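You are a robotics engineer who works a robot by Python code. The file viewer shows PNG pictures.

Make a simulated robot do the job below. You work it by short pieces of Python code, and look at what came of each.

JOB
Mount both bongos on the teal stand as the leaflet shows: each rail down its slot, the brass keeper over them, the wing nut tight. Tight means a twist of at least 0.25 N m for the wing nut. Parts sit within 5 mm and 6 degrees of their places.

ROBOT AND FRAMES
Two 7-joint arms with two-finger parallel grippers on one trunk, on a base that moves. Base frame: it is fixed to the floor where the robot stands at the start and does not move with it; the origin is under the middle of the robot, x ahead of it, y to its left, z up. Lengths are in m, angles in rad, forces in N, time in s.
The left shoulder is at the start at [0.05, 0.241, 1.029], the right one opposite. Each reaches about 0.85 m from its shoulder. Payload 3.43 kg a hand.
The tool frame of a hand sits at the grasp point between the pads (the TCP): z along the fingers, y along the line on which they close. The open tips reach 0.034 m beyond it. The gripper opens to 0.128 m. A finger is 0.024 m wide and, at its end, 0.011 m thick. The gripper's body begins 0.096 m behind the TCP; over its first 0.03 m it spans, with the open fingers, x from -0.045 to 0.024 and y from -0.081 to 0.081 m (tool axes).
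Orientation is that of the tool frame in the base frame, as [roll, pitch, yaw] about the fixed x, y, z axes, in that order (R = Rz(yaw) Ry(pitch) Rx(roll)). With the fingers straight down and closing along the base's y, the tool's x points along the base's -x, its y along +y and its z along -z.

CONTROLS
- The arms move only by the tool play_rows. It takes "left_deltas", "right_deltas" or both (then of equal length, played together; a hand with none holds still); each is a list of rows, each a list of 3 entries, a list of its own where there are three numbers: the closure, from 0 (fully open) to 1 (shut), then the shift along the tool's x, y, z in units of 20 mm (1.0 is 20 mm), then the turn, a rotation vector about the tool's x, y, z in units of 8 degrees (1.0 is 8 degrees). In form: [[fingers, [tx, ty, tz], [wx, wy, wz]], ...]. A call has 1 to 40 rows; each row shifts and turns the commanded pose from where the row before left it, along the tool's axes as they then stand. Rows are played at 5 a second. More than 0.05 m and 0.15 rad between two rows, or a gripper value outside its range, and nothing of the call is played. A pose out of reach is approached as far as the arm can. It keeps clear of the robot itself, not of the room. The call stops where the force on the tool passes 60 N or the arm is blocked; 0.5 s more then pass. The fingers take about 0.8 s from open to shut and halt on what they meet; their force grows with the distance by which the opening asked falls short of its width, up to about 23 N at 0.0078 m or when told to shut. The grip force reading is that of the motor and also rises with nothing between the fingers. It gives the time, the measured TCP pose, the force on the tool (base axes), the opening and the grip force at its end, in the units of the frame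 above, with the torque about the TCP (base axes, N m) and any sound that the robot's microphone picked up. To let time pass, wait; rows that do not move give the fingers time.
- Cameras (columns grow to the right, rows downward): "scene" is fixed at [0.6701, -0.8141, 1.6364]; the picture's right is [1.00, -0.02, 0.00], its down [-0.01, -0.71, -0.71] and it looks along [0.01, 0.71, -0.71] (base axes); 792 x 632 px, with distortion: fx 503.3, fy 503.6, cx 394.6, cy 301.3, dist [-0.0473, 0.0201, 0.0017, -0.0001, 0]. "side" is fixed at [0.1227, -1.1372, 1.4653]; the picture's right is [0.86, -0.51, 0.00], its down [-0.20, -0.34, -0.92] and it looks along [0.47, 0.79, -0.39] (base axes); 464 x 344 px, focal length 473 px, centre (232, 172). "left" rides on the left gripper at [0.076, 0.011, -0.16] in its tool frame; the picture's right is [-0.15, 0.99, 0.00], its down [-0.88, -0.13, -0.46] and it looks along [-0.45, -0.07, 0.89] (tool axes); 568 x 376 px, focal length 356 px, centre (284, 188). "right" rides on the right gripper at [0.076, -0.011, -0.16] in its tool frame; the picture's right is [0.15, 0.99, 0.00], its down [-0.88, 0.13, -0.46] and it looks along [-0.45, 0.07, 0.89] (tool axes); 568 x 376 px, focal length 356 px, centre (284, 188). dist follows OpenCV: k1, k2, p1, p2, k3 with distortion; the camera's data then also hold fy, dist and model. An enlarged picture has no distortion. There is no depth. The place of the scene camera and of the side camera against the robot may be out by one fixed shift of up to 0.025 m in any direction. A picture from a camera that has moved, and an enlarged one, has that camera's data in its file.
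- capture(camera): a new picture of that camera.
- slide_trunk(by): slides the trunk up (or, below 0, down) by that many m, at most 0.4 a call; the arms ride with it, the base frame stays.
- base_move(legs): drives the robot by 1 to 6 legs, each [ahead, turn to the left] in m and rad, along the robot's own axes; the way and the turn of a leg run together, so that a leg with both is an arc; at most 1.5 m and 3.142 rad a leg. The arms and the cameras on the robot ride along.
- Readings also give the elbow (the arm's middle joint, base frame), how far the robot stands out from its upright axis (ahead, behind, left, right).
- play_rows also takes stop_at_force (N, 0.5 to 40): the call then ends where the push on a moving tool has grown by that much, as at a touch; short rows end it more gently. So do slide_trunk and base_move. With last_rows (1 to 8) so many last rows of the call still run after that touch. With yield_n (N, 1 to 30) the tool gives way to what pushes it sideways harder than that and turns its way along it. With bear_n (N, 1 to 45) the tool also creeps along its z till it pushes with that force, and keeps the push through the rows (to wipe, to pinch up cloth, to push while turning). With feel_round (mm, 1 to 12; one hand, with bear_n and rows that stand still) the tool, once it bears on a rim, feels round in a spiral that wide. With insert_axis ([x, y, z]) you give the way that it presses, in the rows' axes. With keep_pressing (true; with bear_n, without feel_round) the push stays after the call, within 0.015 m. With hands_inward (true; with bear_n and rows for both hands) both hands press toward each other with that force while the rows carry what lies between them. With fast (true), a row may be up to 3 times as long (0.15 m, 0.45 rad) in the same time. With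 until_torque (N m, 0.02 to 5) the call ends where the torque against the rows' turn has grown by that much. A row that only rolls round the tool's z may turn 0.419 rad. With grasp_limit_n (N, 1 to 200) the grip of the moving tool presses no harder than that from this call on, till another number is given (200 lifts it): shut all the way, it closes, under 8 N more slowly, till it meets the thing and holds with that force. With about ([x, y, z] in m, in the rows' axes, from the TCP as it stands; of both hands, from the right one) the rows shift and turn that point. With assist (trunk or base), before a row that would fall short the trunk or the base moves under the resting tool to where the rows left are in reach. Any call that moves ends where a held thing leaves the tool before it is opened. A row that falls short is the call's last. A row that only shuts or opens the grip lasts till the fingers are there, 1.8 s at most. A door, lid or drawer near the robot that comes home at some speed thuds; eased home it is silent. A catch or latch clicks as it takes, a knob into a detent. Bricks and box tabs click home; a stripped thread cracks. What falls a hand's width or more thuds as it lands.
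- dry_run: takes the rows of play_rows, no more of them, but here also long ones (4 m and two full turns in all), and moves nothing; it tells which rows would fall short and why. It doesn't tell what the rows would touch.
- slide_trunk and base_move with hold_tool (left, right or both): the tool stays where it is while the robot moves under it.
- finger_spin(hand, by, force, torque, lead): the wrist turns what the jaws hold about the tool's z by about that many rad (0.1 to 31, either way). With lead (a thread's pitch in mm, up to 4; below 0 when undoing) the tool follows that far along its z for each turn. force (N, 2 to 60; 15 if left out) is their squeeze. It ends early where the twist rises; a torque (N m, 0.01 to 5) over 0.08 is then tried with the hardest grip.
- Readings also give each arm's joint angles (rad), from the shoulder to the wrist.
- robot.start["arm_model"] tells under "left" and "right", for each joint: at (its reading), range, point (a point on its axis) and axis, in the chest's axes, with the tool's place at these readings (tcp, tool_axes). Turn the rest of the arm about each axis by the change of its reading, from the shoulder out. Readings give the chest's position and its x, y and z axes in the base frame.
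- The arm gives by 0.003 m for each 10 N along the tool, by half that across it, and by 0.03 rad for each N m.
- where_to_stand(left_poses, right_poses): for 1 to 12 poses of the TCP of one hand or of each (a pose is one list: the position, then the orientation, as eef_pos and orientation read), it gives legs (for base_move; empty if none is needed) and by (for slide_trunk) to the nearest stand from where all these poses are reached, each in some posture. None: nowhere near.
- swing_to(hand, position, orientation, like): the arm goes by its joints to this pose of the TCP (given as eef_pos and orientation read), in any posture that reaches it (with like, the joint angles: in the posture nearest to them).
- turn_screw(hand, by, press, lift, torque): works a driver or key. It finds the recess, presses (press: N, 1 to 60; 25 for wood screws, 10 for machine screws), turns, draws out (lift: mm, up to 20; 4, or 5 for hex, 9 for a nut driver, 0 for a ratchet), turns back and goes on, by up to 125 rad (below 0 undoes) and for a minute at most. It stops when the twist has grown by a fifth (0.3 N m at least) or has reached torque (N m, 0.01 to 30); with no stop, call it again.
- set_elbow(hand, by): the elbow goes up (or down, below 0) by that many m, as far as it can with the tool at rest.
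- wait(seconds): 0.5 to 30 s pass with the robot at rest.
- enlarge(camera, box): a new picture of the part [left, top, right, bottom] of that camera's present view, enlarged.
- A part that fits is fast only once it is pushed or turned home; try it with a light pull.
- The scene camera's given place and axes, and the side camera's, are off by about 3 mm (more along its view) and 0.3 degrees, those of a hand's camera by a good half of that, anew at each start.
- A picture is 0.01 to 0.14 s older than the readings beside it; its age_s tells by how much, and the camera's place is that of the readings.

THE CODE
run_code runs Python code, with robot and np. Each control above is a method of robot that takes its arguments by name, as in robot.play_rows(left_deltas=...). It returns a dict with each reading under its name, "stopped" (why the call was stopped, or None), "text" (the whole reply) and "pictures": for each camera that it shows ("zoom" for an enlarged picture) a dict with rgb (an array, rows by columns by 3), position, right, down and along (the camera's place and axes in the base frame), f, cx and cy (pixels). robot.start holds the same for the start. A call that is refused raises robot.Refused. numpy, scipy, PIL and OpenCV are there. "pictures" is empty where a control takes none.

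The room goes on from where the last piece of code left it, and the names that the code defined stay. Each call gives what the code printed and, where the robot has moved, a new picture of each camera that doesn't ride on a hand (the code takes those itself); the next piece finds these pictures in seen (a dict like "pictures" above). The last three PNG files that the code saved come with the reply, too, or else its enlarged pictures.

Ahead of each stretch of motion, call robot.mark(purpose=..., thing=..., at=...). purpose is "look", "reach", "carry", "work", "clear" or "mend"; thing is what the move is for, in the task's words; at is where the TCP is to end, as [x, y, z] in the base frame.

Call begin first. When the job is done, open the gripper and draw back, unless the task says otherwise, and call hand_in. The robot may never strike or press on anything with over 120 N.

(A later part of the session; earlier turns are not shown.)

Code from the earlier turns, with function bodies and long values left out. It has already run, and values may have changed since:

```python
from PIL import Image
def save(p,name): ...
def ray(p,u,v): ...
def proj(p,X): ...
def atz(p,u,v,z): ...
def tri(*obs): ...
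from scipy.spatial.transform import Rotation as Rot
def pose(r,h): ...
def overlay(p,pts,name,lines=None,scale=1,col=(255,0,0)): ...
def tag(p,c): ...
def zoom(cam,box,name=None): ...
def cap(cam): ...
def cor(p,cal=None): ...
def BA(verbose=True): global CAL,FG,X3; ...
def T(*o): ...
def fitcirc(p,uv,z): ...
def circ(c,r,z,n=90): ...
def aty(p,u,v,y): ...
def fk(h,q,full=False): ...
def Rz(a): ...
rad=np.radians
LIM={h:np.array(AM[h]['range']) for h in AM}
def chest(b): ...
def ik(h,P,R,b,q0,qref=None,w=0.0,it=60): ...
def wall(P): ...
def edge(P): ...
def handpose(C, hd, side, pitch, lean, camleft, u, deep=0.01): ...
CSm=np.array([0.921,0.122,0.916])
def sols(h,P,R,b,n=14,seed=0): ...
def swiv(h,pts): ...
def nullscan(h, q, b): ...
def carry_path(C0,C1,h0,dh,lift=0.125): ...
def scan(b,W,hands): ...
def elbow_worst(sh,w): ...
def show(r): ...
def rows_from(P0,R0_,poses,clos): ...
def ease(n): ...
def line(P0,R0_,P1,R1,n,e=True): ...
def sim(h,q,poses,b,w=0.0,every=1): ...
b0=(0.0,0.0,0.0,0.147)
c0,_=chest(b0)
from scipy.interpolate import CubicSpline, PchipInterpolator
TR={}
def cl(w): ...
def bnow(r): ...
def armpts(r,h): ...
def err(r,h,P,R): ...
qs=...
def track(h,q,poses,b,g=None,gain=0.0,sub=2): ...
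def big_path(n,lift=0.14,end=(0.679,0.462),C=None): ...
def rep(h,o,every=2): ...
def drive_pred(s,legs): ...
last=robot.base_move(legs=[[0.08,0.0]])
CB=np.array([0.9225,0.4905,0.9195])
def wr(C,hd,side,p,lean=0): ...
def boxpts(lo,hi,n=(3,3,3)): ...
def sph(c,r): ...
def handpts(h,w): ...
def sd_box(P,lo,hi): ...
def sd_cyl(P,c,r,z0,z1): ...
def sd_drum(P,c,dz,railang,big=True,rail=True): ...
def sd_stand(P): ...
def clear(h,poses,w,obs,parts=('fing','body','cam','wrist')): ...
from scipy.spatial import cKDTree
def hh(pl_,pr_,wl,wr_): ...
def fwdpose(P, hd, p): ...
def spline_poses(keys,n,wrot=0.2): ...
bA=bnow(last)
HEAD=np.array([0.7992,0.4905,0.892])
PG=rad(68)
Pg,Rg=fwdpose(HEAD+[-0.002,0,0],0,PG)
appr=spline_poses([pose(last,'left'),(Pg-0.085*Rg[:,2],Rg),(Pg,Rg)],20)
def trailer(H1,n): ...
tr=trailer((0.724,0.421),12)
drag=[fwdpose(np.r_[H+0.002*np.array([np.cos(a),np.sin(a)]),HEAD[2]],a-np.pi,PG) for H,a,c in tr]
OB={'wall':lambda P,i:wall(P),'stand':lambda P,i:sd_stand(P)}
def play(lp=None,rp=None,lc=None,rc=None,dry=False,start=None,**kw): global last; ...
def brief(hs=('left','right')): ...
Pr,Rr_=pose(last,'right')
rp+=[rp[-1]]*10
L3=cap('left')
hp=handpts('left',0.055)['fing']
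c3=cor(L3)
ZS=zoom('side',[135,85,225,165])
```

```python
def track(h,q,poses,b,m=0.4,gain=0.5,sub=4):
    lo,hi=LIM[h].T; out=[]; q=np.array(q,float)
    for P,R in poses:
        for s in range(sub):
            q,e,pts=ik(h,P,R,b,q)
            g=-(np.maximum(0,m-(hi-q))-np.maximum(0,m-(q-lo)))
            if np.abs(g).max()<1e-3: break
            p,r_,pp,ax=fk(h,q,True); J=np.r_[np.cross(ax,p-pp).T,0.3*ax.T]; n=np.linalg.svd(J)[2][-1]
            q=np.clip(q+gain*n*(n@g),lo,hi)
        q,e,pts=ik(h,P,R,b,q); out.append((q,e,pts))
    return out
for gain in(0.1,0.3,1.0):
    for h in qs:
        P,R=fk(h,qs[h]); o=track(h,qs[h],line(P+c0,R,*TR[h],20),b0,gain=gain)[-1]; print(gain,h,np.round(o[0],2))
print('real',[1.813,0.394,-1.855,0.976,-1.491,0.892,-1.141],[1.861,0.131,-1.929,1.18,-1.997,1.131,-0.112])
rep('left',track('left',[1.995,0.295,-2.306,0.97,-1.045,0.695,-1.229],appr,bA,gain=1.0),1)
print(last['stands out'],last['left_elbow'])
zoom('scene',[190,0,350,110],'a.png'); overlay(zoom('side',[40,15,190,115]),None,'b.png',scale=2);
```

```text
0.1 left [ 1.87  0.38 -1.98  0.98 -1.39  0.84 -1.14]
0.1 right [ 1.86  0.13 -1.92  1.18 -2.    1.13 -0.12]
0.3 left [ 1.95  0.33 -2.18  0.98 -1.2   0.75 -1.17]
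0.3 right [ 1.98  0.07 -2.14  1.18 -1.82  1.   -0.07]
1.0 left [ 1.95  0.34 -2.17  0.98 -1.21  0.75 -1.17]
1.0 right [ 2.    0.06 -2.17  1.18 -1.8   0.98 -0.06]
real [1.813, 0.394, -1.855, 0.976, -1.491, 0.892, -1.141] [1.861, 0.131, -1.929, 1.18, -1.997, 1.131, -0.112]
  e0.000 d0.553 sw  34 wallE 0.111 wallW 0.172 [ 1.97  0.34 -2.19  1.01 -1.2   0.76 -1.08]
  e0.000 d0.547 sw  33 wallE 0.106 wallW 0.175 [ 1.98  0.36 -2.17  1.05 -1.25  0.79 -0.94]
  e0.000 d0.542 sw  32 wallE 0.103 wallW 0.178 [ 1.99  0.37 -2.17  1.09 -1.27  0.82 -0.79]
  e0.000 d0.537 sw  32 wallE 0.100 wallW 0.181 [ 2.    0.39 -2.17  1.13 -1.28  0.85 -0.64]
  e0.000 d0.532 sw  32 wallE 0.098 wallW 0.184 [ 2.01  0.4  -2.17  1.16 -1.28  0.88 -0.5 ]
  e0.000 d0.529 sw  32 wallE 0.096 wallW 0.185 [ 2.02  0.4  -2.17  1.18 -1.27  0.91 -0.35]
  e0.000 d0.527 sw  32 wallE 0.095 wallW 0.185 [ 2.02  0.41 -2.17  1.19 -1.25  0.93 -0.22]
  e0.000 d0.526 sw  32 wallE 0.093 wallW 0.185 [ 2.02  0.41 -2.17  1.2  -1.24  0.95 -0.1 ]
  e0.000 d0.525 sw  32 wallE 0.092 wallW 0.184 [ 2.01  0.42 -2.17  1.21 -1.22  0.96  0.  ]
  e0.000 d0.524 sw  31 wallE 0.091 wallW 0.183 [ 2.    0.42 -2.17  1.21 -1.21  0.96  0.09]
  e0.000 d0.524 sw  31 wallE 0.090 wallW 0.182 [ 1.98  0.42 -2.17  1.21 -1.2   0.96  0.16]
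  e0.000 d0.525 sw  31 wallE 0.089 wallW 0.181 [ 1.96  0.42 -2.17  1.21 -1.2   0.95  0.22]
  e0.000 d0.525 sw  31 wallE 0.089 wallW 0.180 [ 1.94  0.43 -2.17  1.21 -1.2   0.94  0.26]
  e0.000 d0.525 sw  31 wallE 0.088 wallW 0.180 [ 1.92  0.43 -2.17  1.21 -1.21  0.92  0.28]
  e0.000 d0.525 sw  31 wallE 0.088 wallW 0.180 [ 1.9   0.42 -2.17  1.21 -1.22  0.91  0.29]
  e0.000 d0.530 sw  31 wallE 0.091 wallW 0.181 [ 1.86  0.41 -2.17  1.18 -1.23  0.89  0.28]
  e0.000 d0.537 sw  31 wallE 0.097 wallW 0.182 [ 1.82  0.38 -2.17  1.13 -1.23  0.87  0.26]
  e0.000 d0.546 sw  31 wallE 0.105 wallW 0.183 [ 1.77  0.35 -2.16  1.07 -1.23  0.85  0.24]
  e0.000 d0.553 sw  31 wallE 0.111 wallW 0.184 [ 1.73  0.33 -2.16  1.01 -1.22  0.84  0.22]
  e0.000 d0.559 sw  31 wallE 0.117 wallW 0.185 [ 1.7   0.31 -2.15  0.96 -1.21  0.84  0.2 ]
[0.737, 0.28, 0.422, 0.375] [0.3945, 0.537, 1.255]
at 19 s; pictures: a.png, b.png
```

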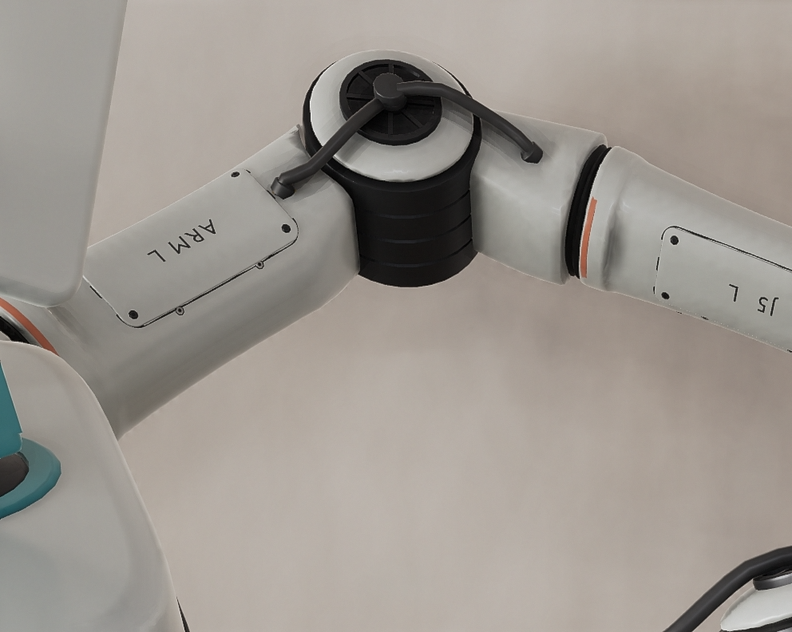

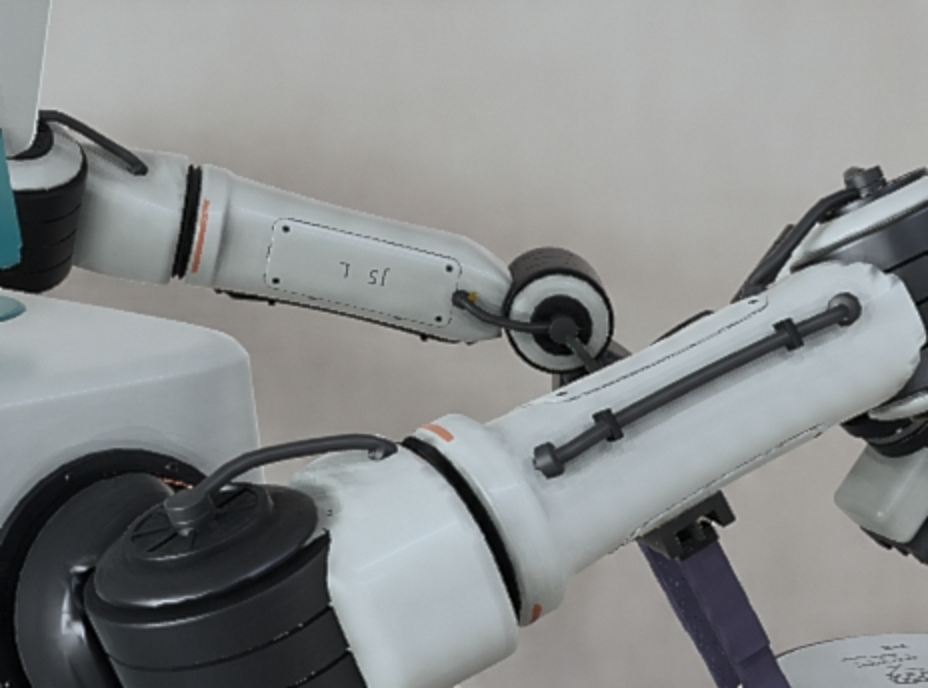

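```python
CB=np.array([0.8895,0.4870,0.9195]); HEAD=np.array([0.7657,0.4873,0.892]); PG=rad(80)
Pg,Rg=fwdpose(HEAD+[-0.002,0,0],0,PG); P0_,R0_=pose(last,'left')
pre=(Pg-0.068*Rg[:,2],Rg)
mv=spline_poses([(P0_,R0_),(P0_+[-0.006,0,0.010],Rot.from_rotvec([0,rad(3),0]).as_matrix()@R0_),pre],7)
print(clear('left',mv[1:]+line(*pre,Pg,Rg,6),0.055,{**OB,'drum':lambda P,i:sd_drum(P,CB,0,np.pi)}))
bA=bnow(last); rep('left',track('left',last['left_joint angles'],mv+line(*pre,Pg,Rg,4),bA,gain=1.0),1)
robot.mark(purpose='mend',thing='rail of the large bongo',at=pre[0].tolist())
play(mv,None,cl(0.055)); brief(['left']); print(err(last,'left',*pre))
L3=cap('left'); overlay(L3,None,'a.png',scale=2)
```

```text
{'fing/drum': (0.012, 8)}
  e0.000 d0.535 sw  31 wallE 0.094 wallW 0.179 [ 1.88  0.4  -2.16  1.14 -1.19  0.9   0.25]
  e0.000 d0.538 sw  31 wallE 0.097 wallW 0.179 [ 1.88  0.39 -2.15  1.12 -1.17  0.95  0.23]
  e0.000 d0.542 sw  31 wallE 0.100 wallW 0.180 [ 1.88  0.37 -2.15  1.09 -1.15  0.99  0.21]
  e0.000 d0.547 sw  31 wallE 0.106 wallW 0.182 [ 1.88  0.35 -2.15  1.06 -1.13  1.05  0.19]
  e0.000 d0.552 sw  31 wallE 0.111 wallW 0.184 [ 1.87  0.33 -2.15  1.02 -1.11  1.1   0.17]
  e0.000 d0.556 sw  32 wallE 0.117 wallW 0.186 [ 1.86  0.31 -2.15  0.99 -1.1   1.14  0.16]
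  e0.000 d0.559 sw  32 wallE 0.120 wallW 0.188 [ 1.85  0.3  -2.15  0.97 -1.09  1.17  0.15]
  e0.000 d0.561 sw  32 wallE 0.122 wallW 0.188 [ 1.82  0.29 -2.15  0.95 -1.09  1.15  0.15]
  e0.000 d0.565 sw  32 wallE 0.127 wallW 0.189 [ 1.78  0.27 -2.16  0.92 -1.1   1.12  0.14]
  e0.000 d0.570 sw  32 wallE 0.131 wallW 0.189 [ 1.73  0.25 -2.16  0.87 -1.1   1.1   0.12]
  e0.000 d0.573 sw  32 wallE 0.135 wallW 0.190 [ 1.7   0.24 -2.16  0.84 -1.1   1.08  0.11]
t 20.5 stopped None chest [0.219, 0.0899, 1.1791]
left [0.7518, 0.4872, 0.9589] F [0.1, 1.0, -0.3] T [0.03, -0.01, -0.01] w 0.0549 g 0.1 q [1.84, 0.304, -2.14, 0.969, -1.093, 1.169, 0.147] sw 31 wallE 0.118
  > stops so far: 2, the hardest at 66 N
(array([-0.1, -0.1, -0.1]), array([-0.26,  0.2 , -0.16]))
at 20 s; pictures: scene, side, a.png
```

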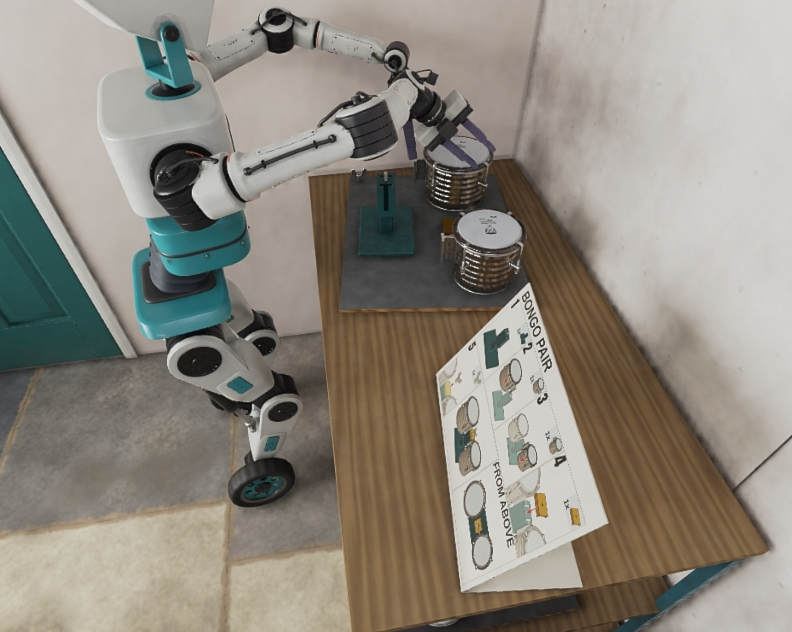

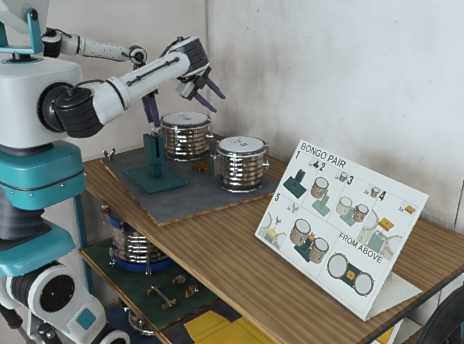

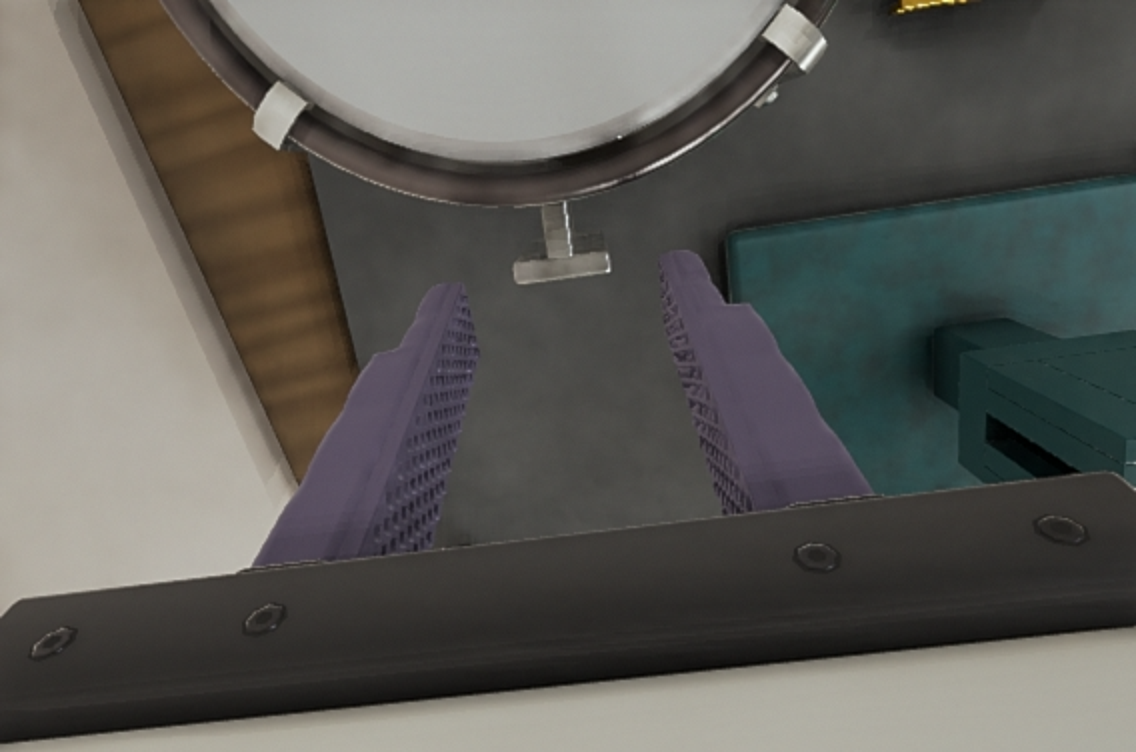

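```python
c3=cor(L3); print('rail head',[atz(c3,u/2,v/2,0.9045) for u,v in[(513,262),(609,251),(515,285),(610,273)]])
print('plate corner',atz(c3,726/2,232/2,0.7915))
tr=trailer((0.724,0.421),10); print(tr[-1],np.degrees(tr[-1][1]),'rim to plate',min(np.linalg.norm(t[2]-[0.754,0.414]) for t in tr)-0.089)
drag=[fwdpose(np.r_[H+0.002*np.array([np.cos(a),np.sin(a)]),HEAD[2]],a-np.pi,PG) for H,a,c in tr]
print(clear('left',drag,0.03,OB),'hands',hh(drag,[pose(last,'right')]*40,0.03,0.045))
C2=np.r_[tr[-1][2],0.9195]; rho=tr[-1][1]-np.pi
def carry_keys(K,h0,dh,n):
    K=np.array(K,float); s=np.r_[0,np.cumsum(np.linalg.norm(np.diff(K*[1,1,1,0.2],axis=0),axis=1))]; f=PchipInterpolator(s/s[-1],K)
    return [(k[:3],h0+dh*k[3]) for k in f(ease(n))]
def bigK(C,end,lift=0.14):
    z=C[2]; return [[C[0],C[1],z,0],[C[0],C[1]-0.003,z+0.04,0],[C[0]-0.005,C[1]-0.02,z+0.105,0.2],[0.79,0.44,z+lift,0.55],[0.735,0.455,z+lift,0.85],[end[0],end[1],z+lift,1]]
for th in(22,26):
  b=(0.219,0.09,rad(th),0.15)
  for hoff in(-10,-5):
    h0=rho+rad(hoff)
    G={'left':dict(side=1,pitch=rad(55),lean=rad(3),camleft=-1,u=0.110,deep=0.017),'right':dict(side=-1,pitch=rad(45),lean=rad(3),camleft=1,u=0.110,deep=0.021)}
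    path=[(C2+[0,0,0.08],h0),(C2,h0)]+carry_keys(bigK(C2,(0.679,0.46)),h0,np.pi/2-rho,16)+[(np.array([0.679,0.451,z]),h0+np.pi/2-rho) for z in(1.03,0.958)]
    for h in G:
        o=track(h,last[h+'_joint angles'] if h=='right' else [1.995,0.295,-2.166,0.97,-1.045,0.695,-1.229],[handpose(C,hd,**G[h]) for C,hd in path],b,gain=1.0)
        print(th,hoff,h,'d',np.round([np.linalg.norm(p[5]-p[1]) for q,e,p in o][::3],3),'max %.3f'%max(np.linalg.norm(p[5]-p[1]) for q,e,p in o),'wallE',np.round([wall(p[3])[0] for q,e,p in o][::3],3) if h=='left' else '',np.round(o[-1][0],2))
```

```text
rail head [array([0.7691, 0.5032, 0.9045]), array([0.7682, 0.4729, 0.9045]), array([0.7618, 0.5038, 0.9045]), array([0.7613, 0.4735, 0.9045])]
plate corner [0.7536 0.4164 0.7915]
(array([0.724, 0.421]), np.float64(3.4868957926314694), array([0.8402, 0.4628])) 199.7844125197071 rim to plate 0.010065009795922716
{'fing/stand': (0.042, 9), 'body/stand': (0.037, 9)} hands 0.036581594026186486
22 -10 left d [0.568 0.57  0.54  0.48  0.426 0.389 0.366] max 0.574 wallE [0.094 0.095 0.085 0.076 0.078 0.077 0.078] [ 1.98  0.49 -2.19  1.98 -1.83  1.5   0.93]
22 -10 right d [0.562 0.566 0.55  0.552 0.576 0.584 0.572] max 0.585 wallE  [ 1.41  0.02 -1.49  0.81 -1.46  0.77 -1.9 ]
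22 -5 left d [0.556 0.558 0.53  0.476 0.43  0.397 0.375] max 0.562 wallE [0.088 0.088 0.083 0.082 0.09  0.09  0.092] [ 1.98  0.43 -2.19  1.95 -1.76  1.52  1.01]
22 -5 right d [0.562 0.566 0.553 0.563 0.59  0.6   0.588] max 0.601 wallE  [ 1.41 -0.06 -1.47  0.63 -1.31  0.83 -2.15]
26 -10 left d [0.585 0.587 0.557 0.497 0.443 0.406 0.383] max 0.591 wallE [0.116 0.118 0.103 0.091 0.092 0.091 0.091] [ 1.98  0.38 -2.19  1.91 -1.8   1.45  0.9 ]
26 -10 right d [0.546 0.55  0.533 0.535 0.558 0.567 0.555] max 0.568 wallE  [ 1.47  0.16 -1.64  0.96 -1.39  0.68 -1.79]
26 -5 left d [0.573 0.575 0.547 0.493 0.447 0.414 0.392] max 0.579 wallE [0.107 0.108 0.1   0.096 0.104 0.104 0.105] [ 1.98  0.33 -2.19  1.88 -1.74  1.47  0.97]
26 -5 right d [0.546 0.55  0.536 0.546 0.573 0.583 0.571] max 0.584 wallE  [ 1.44  0.1  -1.56  0.82 -1.3   0.76 -2.03]
at 20 s; pictures: none, as the robot has not moved
```

```python
def bigK(C,end,lift=0.14):
    z=C[2]; return [[C[0],C[1],z,0],[C[0],C[1]-0.004,z+0.04,0],[C[0]-0.002,C[1]-0.035,z+0.105,0.2],[0.80,0.42,z+lift,0.6],[0.74,0.447,z+lift,0.88],[end[0],end[1],z+lift,1]]
for th in(27,30,33):
  b=(0.219,0.09,rad(th),0.15)
  for hoff in(-7,-1):
    h0=rho+rad(hoff)
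    path=[(C2+[0,0,0.08],h0),(C2,h0)]+carry_keys(bigK(C2,(0.679,0.46)),h0,np.pi/2-rho,12)+[(np.array([0.679,0.451,z]),h0+np.pi/2-rho) for z in(1.03,0.958)]
    s=''
    for h,ps in(('left',(42,49,56)),('right',(45,52))):
      for p in ps:
        G=dict(side=1 if h=='left' else -1,pitch=rad(p),lean=rad(2),camleft=-1 if h=='left' else 1,u=0.110,deep=0.03*np.cos(rad(p)))
        o=track(h,last[h+'_joint angles'] if h=='right' else [1.995,0.295,-2.166,0.97,-1.045,0.695,-1.229],[handpose(C,hd,**G) for C,hd in path],b,gain=1.0)
        s+=' %s%d d%.3f'%(h[0],p,max(np.linalg.norm(p_[5]-p_[1]) for q,e,p_ in o))+(' E%.3f'%min(wall(p_[3])[0] for q,e,p_ in o) if h=='left' else '')
    print(th,hoff,s)
```

```text
27 -7  l42 d0.561 E0.084 l49 d0.573 E0.097 l56 d0.590 E0.097 r45 d0.575 r52 d0.592
27 -1  l42 d0.547 E0.082 l49 d0.560 E0.094 l56 d0.576 E0.110 r45 d0.594 r52 d0.610
30 -7  l42 d0.573 E0.097 l49 d0.586 E0.112 l56 d0.602 E0.106 r45 d0.562 r52 d0.579
30 -1  l42 d0.560 E0.094 l49 d0.573 E0.108 l56 d0.589 E0.122 r45 d0.582 r52 d0.597
33 -7  l42 d0.586 E0.112 l49 d0.599 E0.127 l56 d0.611 E0.074 r45 d0.549 r52 d0.566
33 -1  l42 d0.573 E0.109 l49 d0.585 E0.123 l56 d0.602 E0.132 r45 d0.569 r52 d0.584
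at 20 s; pictures: none, as the robot has not moved
```

```python
Pg=Pg+[0,0.0005,0]
robot.mark(purpose='reach',thing='rail of the large bongo',at=Pg.tolist())
play(line(*pose(last,'left'),Pg,Rg,6),None,cl(0.055),stop_at_force=8); brief(['left'])
if last['stopped'] is None:
    last=robot.play_rows(left_deltas=[[1,[0,0,0],[0,0,0]]]); brief(['left'])
L3=cap('left'); overlay(L3,None,'a.png',scale=2)
```

```text
t 23.6 stopped None chest [0.2191, 0.09, 1.1791]
left [0.763, 0.4893, 0.8898] F [0.3, 0.3, -0.2] T [0.0, -0.01, 0.0] w 0.0549 g 0.2 q [1.695, 0.244, -2.147, 0.845, -1.124, 1.091, 0.11] sw 31 wallE 0.133
  > stops so far: 2, the hardest at 66 N
t 24.9 stopped None chest [0.2191, 0.09, 1.1791]
left [0.762, 0.4888, 0.8905] F [-0.6, 0.2, 0.6] T [-0.1, -0.01, -0.03] w 0.0309 g 23.1 q [1.693, 0.244, -2.145, 0.845, -1.122, 1.091, 0.108] sw 31 wallE 0.133
  > stops so far: 2, the hardest at 66 N
at 25 s; pictures: scene, side, a.png
```

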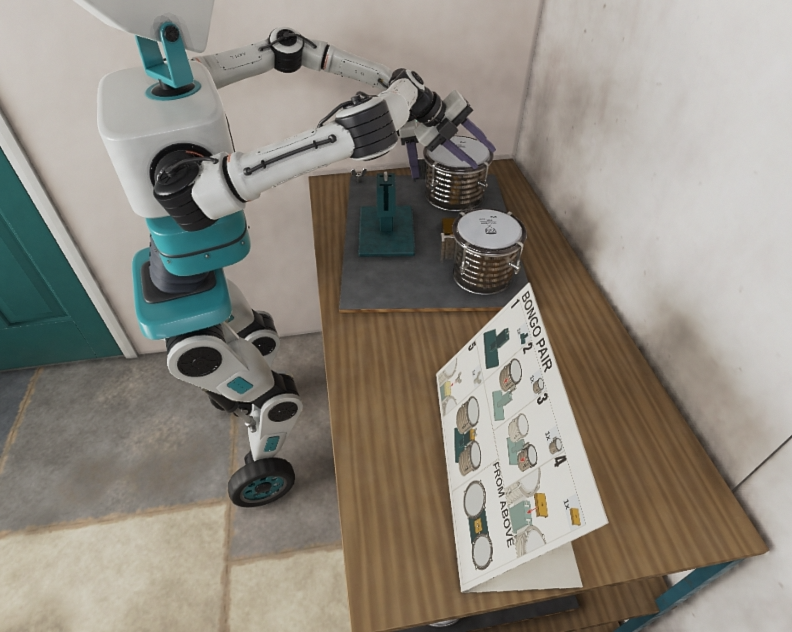

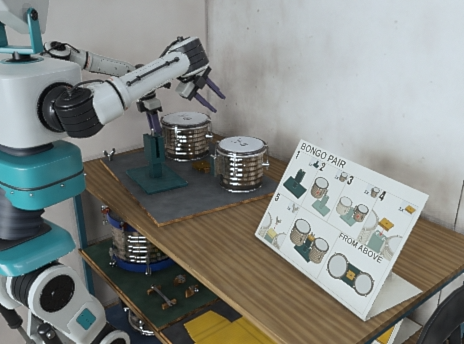

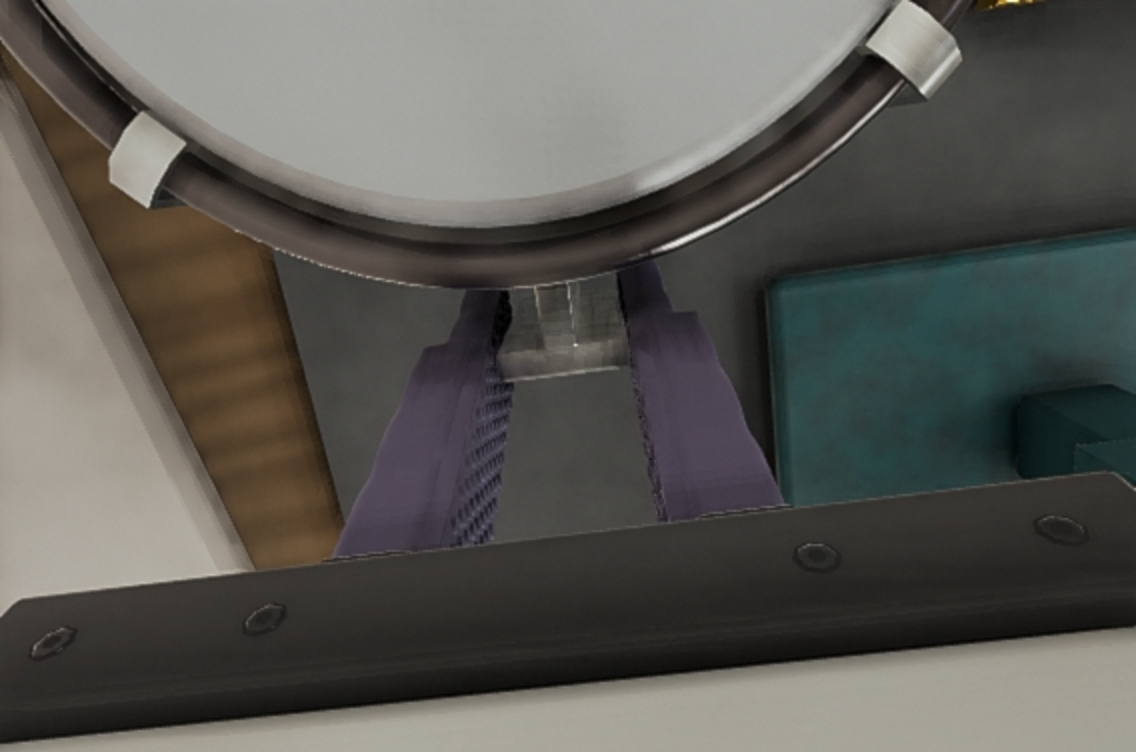

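```python
robot.mark(purpose='carry',thing='large bongo',at=drag[-1][0].tolist())
dr=[(P+[0,0,0.0015],R) for P,R in drag]
play(dr,None,1.0,start={'left':(HEAD+[-0.002,0,0],Rg)},stop_at_force=22); brief(['left']); print(err(last,'left',*drag[-1]))
L4=cap('left'); overlay(L4,None,'a.png',scale=2); zoom('scene',[370,120,510,240],'b.png');
```

```text
t 28.6 stopped None chest [0.2197, 0.0905, 1.1819]
left [0.7218, 0.4226, 0.8905] F [1.2, 2.1, -2.3] T [0.04, -0.19, 0.36] w 0.0308 g 22.8 q [1.808, 0.271, -2.194, 1.255, -1.292, 1.016, 0.85] sw 34 wallE 0.126
  > stops so far: 2, the hardest at 66 N
(array([-0.3,  2.3, -1.5]), array([ 0.04, -0.01,  0.39]))
at 29 s; pictures: scene, side, a.png, b.png
```

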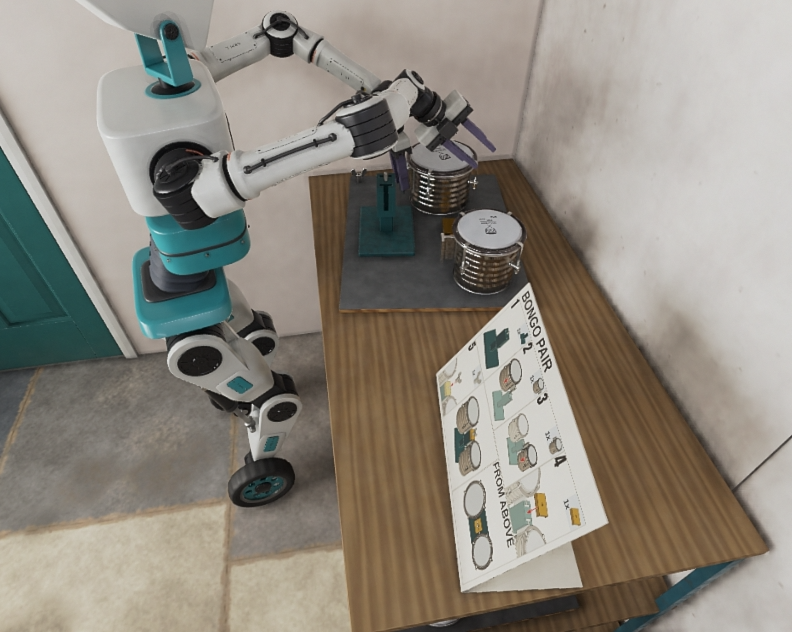

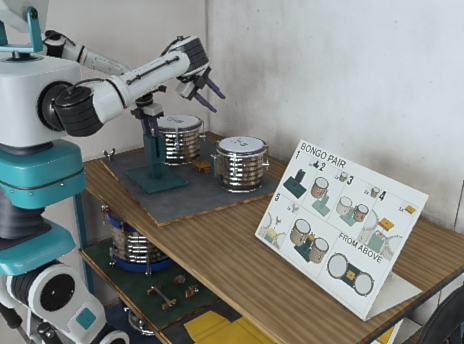

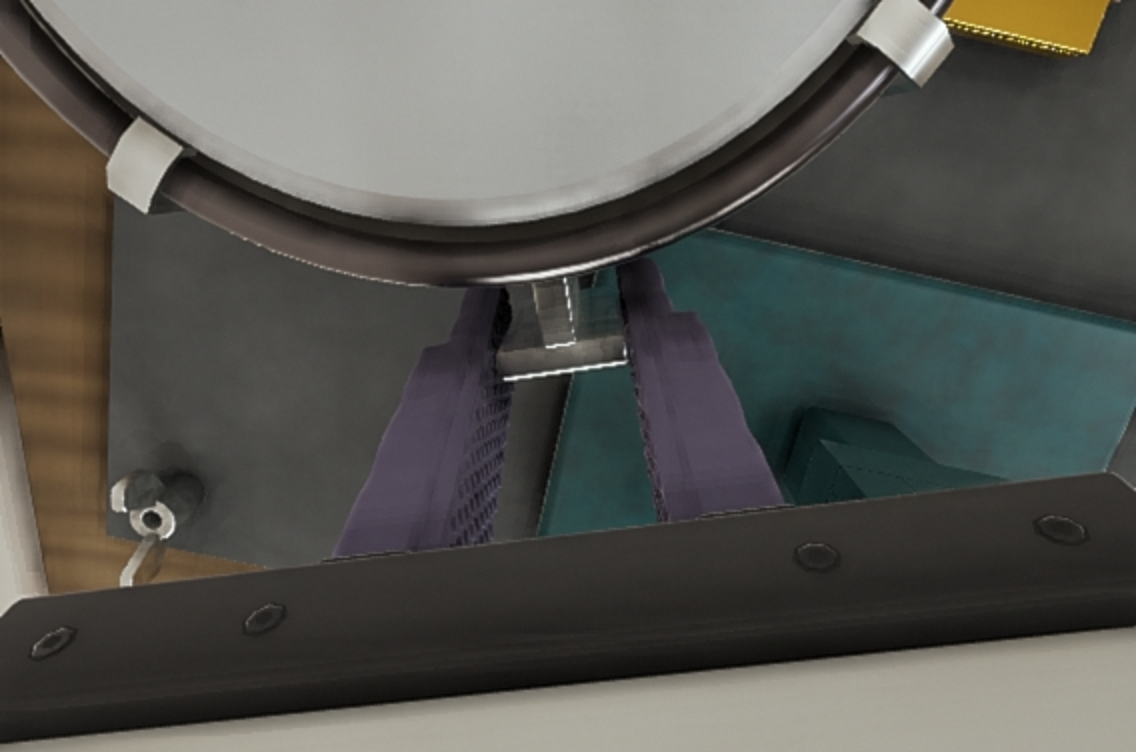

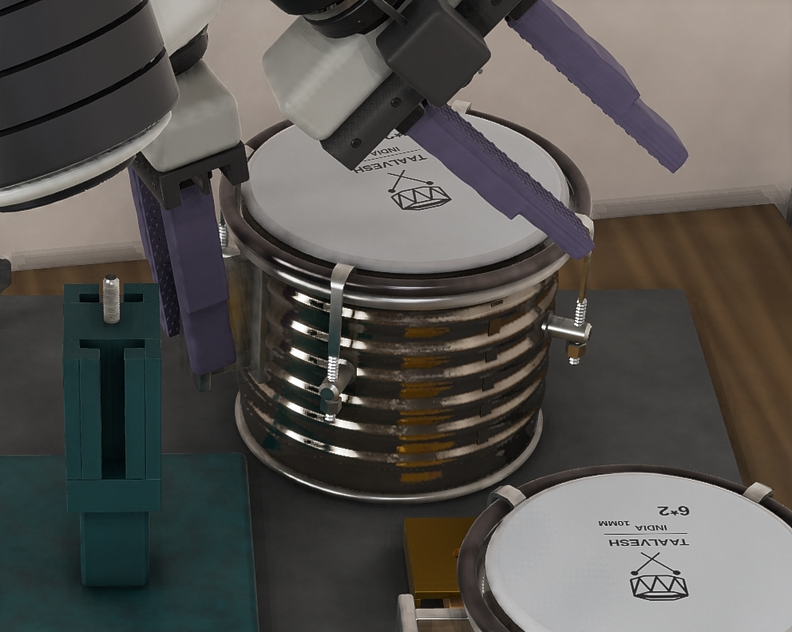

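```python
LZ8=zoom('left',[30,215,130,300]); save(LZ8,'nut_l.png')
rho=rad(20.2); C2=np.array([0.7238+0.1235*np.cos(rho),0.4233+0.1235*np.sin(rho),0.9195]); print(C2)
GB={'left':dict(side=1,pitch=rad(49),lean=rad(2),camleft=-1,u=0.110,deep=0.020),'right':dict(side=-1,pitch=rad(48),lean=rad(2),camleft=1,u=0.110,deep=0.020)}
WB={'left':0.050,'right':0.050}
H0=rho-rad(4); bA=bnow(last); dth=rad(31)-bA[2]; cb=np.array([bA[0],bA[1],0])
def preturn(P,R): return Rz(-dth)@(P-cb)+cb,Rz(-dth)@R
PRE={h:handpose(C2+[0,0,0.10],H0,**{**GB[h],'u':0.116}) for h in GB}
P0_,R0_=pose(last,'left'); tl=preturn(*PRE['left']); trr=preturn(*PRE['right']); print(tl[0],trr[0])
up1=P0_-0.05*R0_[:,2]
mid=line(P0_,R0_,*tl,2,e=False)[0][1]
lp=[(P0_,R0_)]*2+spline_poses([(P0_,R0_),(up1,R0_),(np.array([0.745,0.44,1.01]),line(P0_,R0_,*tl,4,e=False)[0][1]),tl],22)
rp=line(*pose(last,'right'),*trr,len(lp))
OD={**OB,'big':lambda P,i:sd_drum(P,C2,0,np.pi+rho),'small':lambda P,i:sd_drum(P,CSm,0,np.pi,False)}
print(clear('left',lp,0.05,OD),clear('right',rp,0.05,OD),hh(lp,rp,0.05,0.05))
rep('left',track('left',last['left_joint angles'],lp,bA,gain=1.0),3)
print(play(lp,rp,cl(0.05),cl(0.05),dry=True))
```

```text
[0.8397 0.4659 0.9195]
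[0.888  0.4828 1.0044] [0.918  0.2538 1.0046]
{'fing/stand': (0.034, 3), 'fing/big': (0.01, 2), 'body/stand': (0.035, 0)} {'fing/small': (0.045, 23)} 0.008037939665217863
  e0.000 d0.517 sw  32 wallE 0.124 wallW 0.262 [ 1.8   0.28 -2.17  1.26 -1.31  1.03  0.86]
  e0.000 d0.509 sw  32 wallE 0.119 wallW 0.263 [ 1.85  0.3  -2.15  1.31 -1.3   1.07  0.87]
  e0.000 d0.506 sw  31 wallE 0.116 wallW 0.265 [ 1.93  0.32 -2.12  1.32 -1.27  1.14  0.81]
  e0.000 d0.511 sw  31 wallE 0.121 wallW 0.267 [ 1.99  0.31 -2.1   1.29 -1.34  1.17  0.5 ]
  e0.000 d0.516 sw  31 wallE 0.122 wallW 0.264 [ 1.97  0.3  -2.1   1.27 -1.44  1.08  0.2 ]
  e0.000 d0.526 sw  31 wallE 0.123 wallW 0.253 [ 1.92  0.29 -2.1   1.2  -1.53  0.96 -0.14]
  e0.000 d0.543 sw  28 wallE 0.125 wallW 0.235 [ 1.85  0.28 -2.07  1.09 -1.55  0.83 -0.53]
  e0.000 d0.564 sw  25 wallE 0.132 wallW 0.218 [ 1.77  0.25 -2.01  0.92 -1.5   0.75 -0.94]
  e0.000 d0.575 sw  22 wallE 0.139 wallW 0.209 [ 1.72  0.23 -1.96  0.82 -1.45  0.73 -1.16]
every row is in reach
at 29 s; pictures: scene, side, nut_l.png
```

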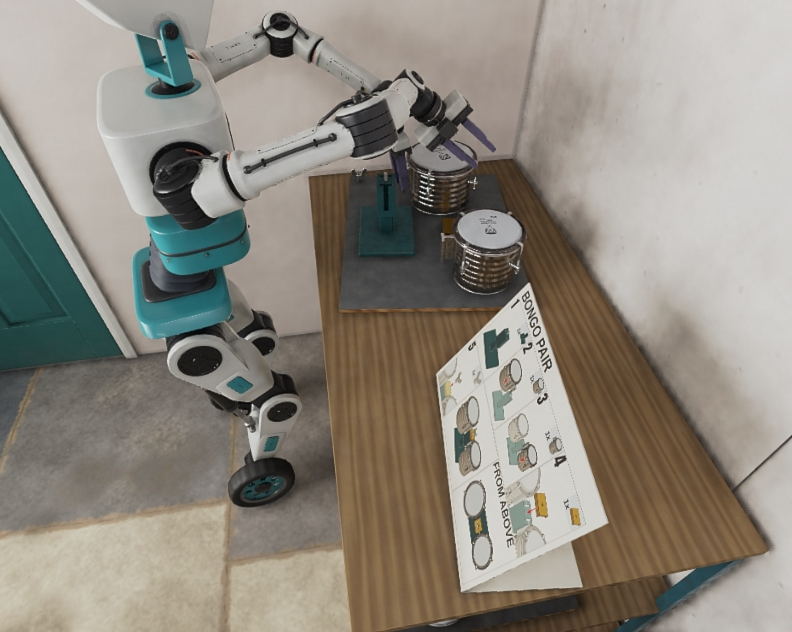

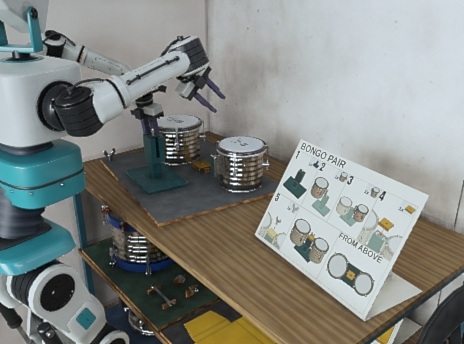

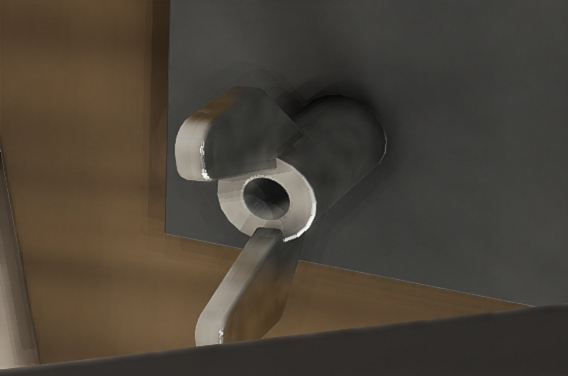

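```python
GB={'left':dict(side=1,pitch=rad(52),lean=rad(3),camleft=-1,u=0.110,deep=0.019),'right':dict(side=-1,pitch=rad(44),lean=rad(8),camleft=1,u=0.110,deep=0.021)}
WB={'left':0.051,'right':0.047}
dth=rad(30.5)-bA[2]
PRE={h:handpose(C2+[0,0,0.10],H0,**{**GB[h],'u':0.118}) for h in GB}
tl=preturn(*PRE['left']); trr=preturn(*PRE['right'])
lp=[(P0_,R0_)]*2+spline_poses([(P0_,R0_),(up1,R0_),(np.array([0.745,0.465,1.005]),line(P0_,R0_,*tl,5,e=False)[0][1]),tl],20)
rp=line(*pose(last,'right'),*trr,12); rp+=[rp[-1]]*(len(lp)-12)
print(clear('left',lp,0.05,OD),clear('right',rp,0.05,OD),[round(hh([a],[b_],0.05,0.05),3) for a,b_ in zip(lp,rp)])
print('grasp',hh([handpose(C2,H0,**GB['left'])],[handpose(C2,H0,**GB['right'])],0.05,0.05))
o=track('left',last['left_joint angles'],lp,bA,gain=1.0); rep('left',o,3)
b2=(0.2197,0.0905,rad(30.5),0.15)
path=[(C2+[0,0,0.1],H0),(C2,H0)]+carry_keys(bigK(C2,(0.679,0.46)),H0,np.pi/2-rho,12)+[(np.array([0.679,0.451,z]),H0+np.pi/2-rho) for z in(1.03,0.958)]
rep('left',track('left',o[-1][0],[handpose(C,hd,**GB['left']) for C,hd in path],b2,gain=1.0),1)
rep('right',track('right',last['right_joint angles'],[handpose(C,hd,**GB['right']) for C,hd in path],b2,gain=1.0),1)
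print(max(np.linalg.norm(r_[1]) for r_ in rows_from(P0_,R0_,lp,0))*0.02,max(np.linalg.norm(r_[2]) for r_ in rows_from(P0_,R0_,lp,0))*rad(8))
```

```text
{'fing/stand': (0.034, 3), 'fing/big': (0.01, 2), 'body/stand': (0.035, 0)} {} [np.float64(0.039), np.float64(0.039), np.float64(0.035), np.float64(0.038), np.float64(0.041), np.float64(0.033), np.float64(0.026), np.float64(0.032), np.float64(0.041), np.float64(0.045), np.float64(0.048), np.float64(0.053), np.float64(0.058), np.float64(0.054), np.float64(0.048), np.float64(0.043), np.float64(0.039), np.float64(0.036), np.float64(0.036), np.float64(0.038), np.float64(0.039), np.float64(0.041)]
grasp 0.02521699300741651
  e0.000 d0.517 sw  32 wallE 0.124 wallW 0.262 [ 1.8   0.28 -2.17  1.26 -1.31  1.03  0.86]
  e0.000 d0.508 sw  32 wallE 0.118 wallW 0.264 [ 1.86  0.3  -2.15  1.31 -1.3   1.07  0.87]
  e0.000 d0.510 sw  31 wallE 0.114 wallW 0.255 [ 1.94  0.33 -2.11  1.3  -1.27  1.16  0.75]
  e0.000 d0.526 sw  30 wallE 0.114 wallW 0.237 [ 1.95  0.33 -2.09  1.2  -1.33  1.16  0.37]
  e0.000 d0.535 sw  29 wallE 0.119 wallW 0.234 [ 1.91  0.31 -2.08  1.14 -1.42  1.07  0.02]
  e0.000 d0.548 sw  27 wallE 0.123 wallW 0.225 [ 1.86  0.29 -2.06  1.05 -1.47  0.95 -0.39]
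  e0.000 d0.565 sw  24 wallE 0.130 wallW 0.211 [ 1.78  0.26 -1.99  0.91 -1.46  0.85 -0.85]
  e0.000 d0.582 sw  20 wallE 0.142 wallW 0.199 [ 1.71  0.22 -1.92  0.76 -1.4   0.81 -1.24]
  e0.000 d0.581 sw  20 wallE 0.109 wallW 0.128 [ 1.72  0.21 -1.92  0.76 -1.41  0.81 -1.22]
  e0.000 d0.588 sw  21 wallE 0.118 wallW 0.128 [ 1.55  0.17 -1.96  0.69 -1.45  0.65 -1.22]
  e0.000 d0.585 sw  21 wallE 0.114 wallW 0.129 [ 1.58  0.18 -1.96  0.72 -1.45  0.68 -1.2 ]
  e0.000 d0.581 sw  21 wallE 0.111 wallW 0.132 [ 1.63  0.2  -1.96  0.76 -1.45  0.71 -1.18]
  e0.000 d0.569 sw  24 wallE 0.107 wallW 0.151 [ 1.72  0.21 -2.01  0.88 -1.5   0.74 -0.99]
  e0.000 d0.548 sw  30 wallE 0.110 wallW 0.187 [ 1.84  0.21 -2.09  1.05 -1.59  0.81 -0.66]
  e0.000 d0.530 sw  34 wallE 0.118 wallW 0.222 [ 1.94  0.19 -2.14  1.17 -1.65  0.91 -0.36]
  e0.000 d0.507 sw  39 wallE 0.131 wallW 0.263 [ 2.04  0.16 -2.17  1.32 -1.66  1.07 -0.03]
  e0.000 d0.490 sw  41 wallE 0.143 wallW 0.297 [ 2.1   0.12 -2.17  1.41 -1.64  1.22  0.23]
  e0.000 d0.476 sw  42 wallE 0.146 wallW 0.311 [ 2.13  0.12 -2.17  1.49 -1.61  1.33  0.41]
  e0.000 d0.460 sw  42 wallE 0.141 wallW 0.314 [ 2.16  0.14 -2.17  1.57 -1.57  1.41  0.55]
  e0.000 d0.444 sw  43 wallE 0.136 wallW 0.316 [ 2.18  0.17 -2.17  1.65 -1.55  1.45  0.66]
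  e0.000 d0.427 sw  43 wallE 0.130 wallW 0.316 [ 2.21  0.2  -2.17  1.73 -1.53  1.48  0.74]
  e0.000 d0.414 sw  43 wallE 0.124 wallW 0.315 [ 2.23  0.22 -2.17  1.79 -1.52  1.5   0.79]
  e0.000 d0.411 sw  42 wallE 0.127 wallW 0.324 [ 2.16  0.19 -2.17  1.8  -1.56  1.49  0.86]
  e0.000 d0.414 sw  37 wallE 0.121 wallW 0.324 [ 1.97  0.18 -2.19  1.79 -1.73  1.47  0.97]
  e0.000 d0.518 sw  22 wallE 0.655 wallW 0.379 [ 1.78  0.25 -1.96  1.25 -2.09  1.02 -0.  ]
  e0.000 d0.530 sw  24 wallE 0.640 wallW 0.379 [ 1.61  0.21 -2.04  1.17 -2.25  0.91  0.14]
  e0.000 d0.526 sw  24 wallE 0.644 wallW 0.379 [ 1.64  0.22 -2.03  1.2  -2.22  0.92  0.12]
  e0.000 d0.520 sw  24 wallE 0.651 wallW 0.383 [ 1.69  0.24 -2.02  1.24 -2.19  0.95  0.1 ]
  e0.000 d0.511 sw  23 wallE 0.671 wallW 0.400 [ 1.74  0.3  -2.    1.29 -2.14  0.93  0.01]
  e0.000 d0.506 sw  22 wallE 0.700 wallW 0.431 [ 1.79  0.39 -1.99  1.32 -2.05  0.83 -0.21]
  e0.000 d0.514 sw  20 wallE 0.714 wallW 0.453 [ 1.81  0.44 -1.96  1.28 -1.87  0.72 -0.53]
  e0.000 d0.529 sw  16 wallE 0.719 wallW 0.468 [ 1.78  0.46 -1.88  1.18 -1.58  0.67 -1.01]
  e0.000 d0.546 sw  10 wallE 0.710 wallW 0.469 [ 1.71  0.44 -1.75  1.06 -1.36  0.72 -1.43]
  e0.000 d0.564 sw   4 wallE 0.683 wallW 0.450 [ 1.66  0.35 -1.65  0.92 -1.23  0.8  -1.72]
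  e0.000 d0.576 sw   1 wallE 0.656 wallW 0.426 [ 1.63  0.26 -1.59  0.82 -1.16  0.87 -1.9 ]
  e0.000 d0.577 sw   0 wallE 0.645 wallW 0.410 [ 1.62  0.23 -1.56  0.81 -1.14  0.9  -1.96]
  e0.000 d0.573 sw   0 wallE 0.641 wallW 0.397 [ 1.62  0.21 -1.56  0.84 -1.14  0.9  -1.96]
  e0.000 d0.568 sw   0 wallE 0.641 wallW 0.390 [ 1.62  0.21 -1.57  0.89 -1.14  0.89 -1.94]
  e0.000 d0.561 sw   1 wallE 0.653 wallW 0.399 [ 1.57  0.25 -1.58  0.95 -1.16  0.84 -1.95]
  e0.000 d0.566 sw  -0 wallE 0.648 wallW 0.399 [ 1.45  0.24 -1.59  0.91 -1.17  0.75 -2.03]
0.02535409807602373 0.13338181162336235
at 29 s; pictures: none, as the robot has not moved
```

```python
robot.mark(purpose='clear',thing='rail of the large bongo',at=tl[0].tolist())
play(lp[1:],rp[1:],cl(WB['left']),cl(WB['right'])); brief()
if last['stopped'] is None:
    robot.mark(purpose='reach',thing='large bongo',at=PRE['left'][0].tolist())
    last=robot.base_move(legs=[[0.0,float(rad(30.2)-bnow(last)[2])]]); brief(); print(last['robot x, y, heading'])
    for h in GB: print(err(last,h,*PRE[h]))
L5=cap('left'); R5=cap('right'); Image.fromarray(np.vstack([L5['rgb'],R5['rgb']])).save('hands.png'); Z11=zoom('scene',[385,110,505,225],'b.png')
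```

```text
t 33.2 stopped None chest [0.2196, 0.0902, 1.1818]
left [0.8839, 0.4893, 1.0071] F [1.0, -0.2, 0.7] T [0.0, -0.03, 0.02] w 0.0509 g 0.1 q [1.705, 0.216, -1.901, 0.752, -1.414, 0.817, -1.248] sw 19 wallE 0.143
right [0.9184, 0.2594, 1.0064] F [0.0, -0.6, -0.1] T [0.01, 0.01, -0.03] w 0.0469 g 0.1 q [1.775, 0.276, -1.958, 1.272, -2.108, 1.014, 0.003] sw 22 wallE 0.725
  > stops so far: 2, the hardest at 66 N
t 34.3 stopped None chest [0.22, 0.0886, 1.183]
left [0.8222, 0.576, 1.0046] F [-1.7, 0.3, 0.1] T [0.03, -0.02, 0.0] w 0.0509 g 0.0 q [1.703, 0.216, -1.901, 0.752, -1.415, 0.813, -1.244] sw 19 wallE 0.110
right [0.8889, 0.3545, 1.0058] F [-0.1, 0.4, -0.4] T [0.0, 0.02, 0.02] w 0.0469 g 0.2 q [1.773, 0.274, -1.958, 1.267, -2.107, 1.014, 0.002] sw 22 wallE 0.667
  > stops so far: 2, the hardest at 66 N
[0.221, 0.0887, 0.524]
(array([ 4. , -5.8,  0.1]), array([ 0.31,  0.24, -0.69]))
(array([ 2.3, -4.3,  0.7]), array([-0.05, -0.18, -0.28]))
at 34 s; pictures: scene, side, hands.png, b.png
```

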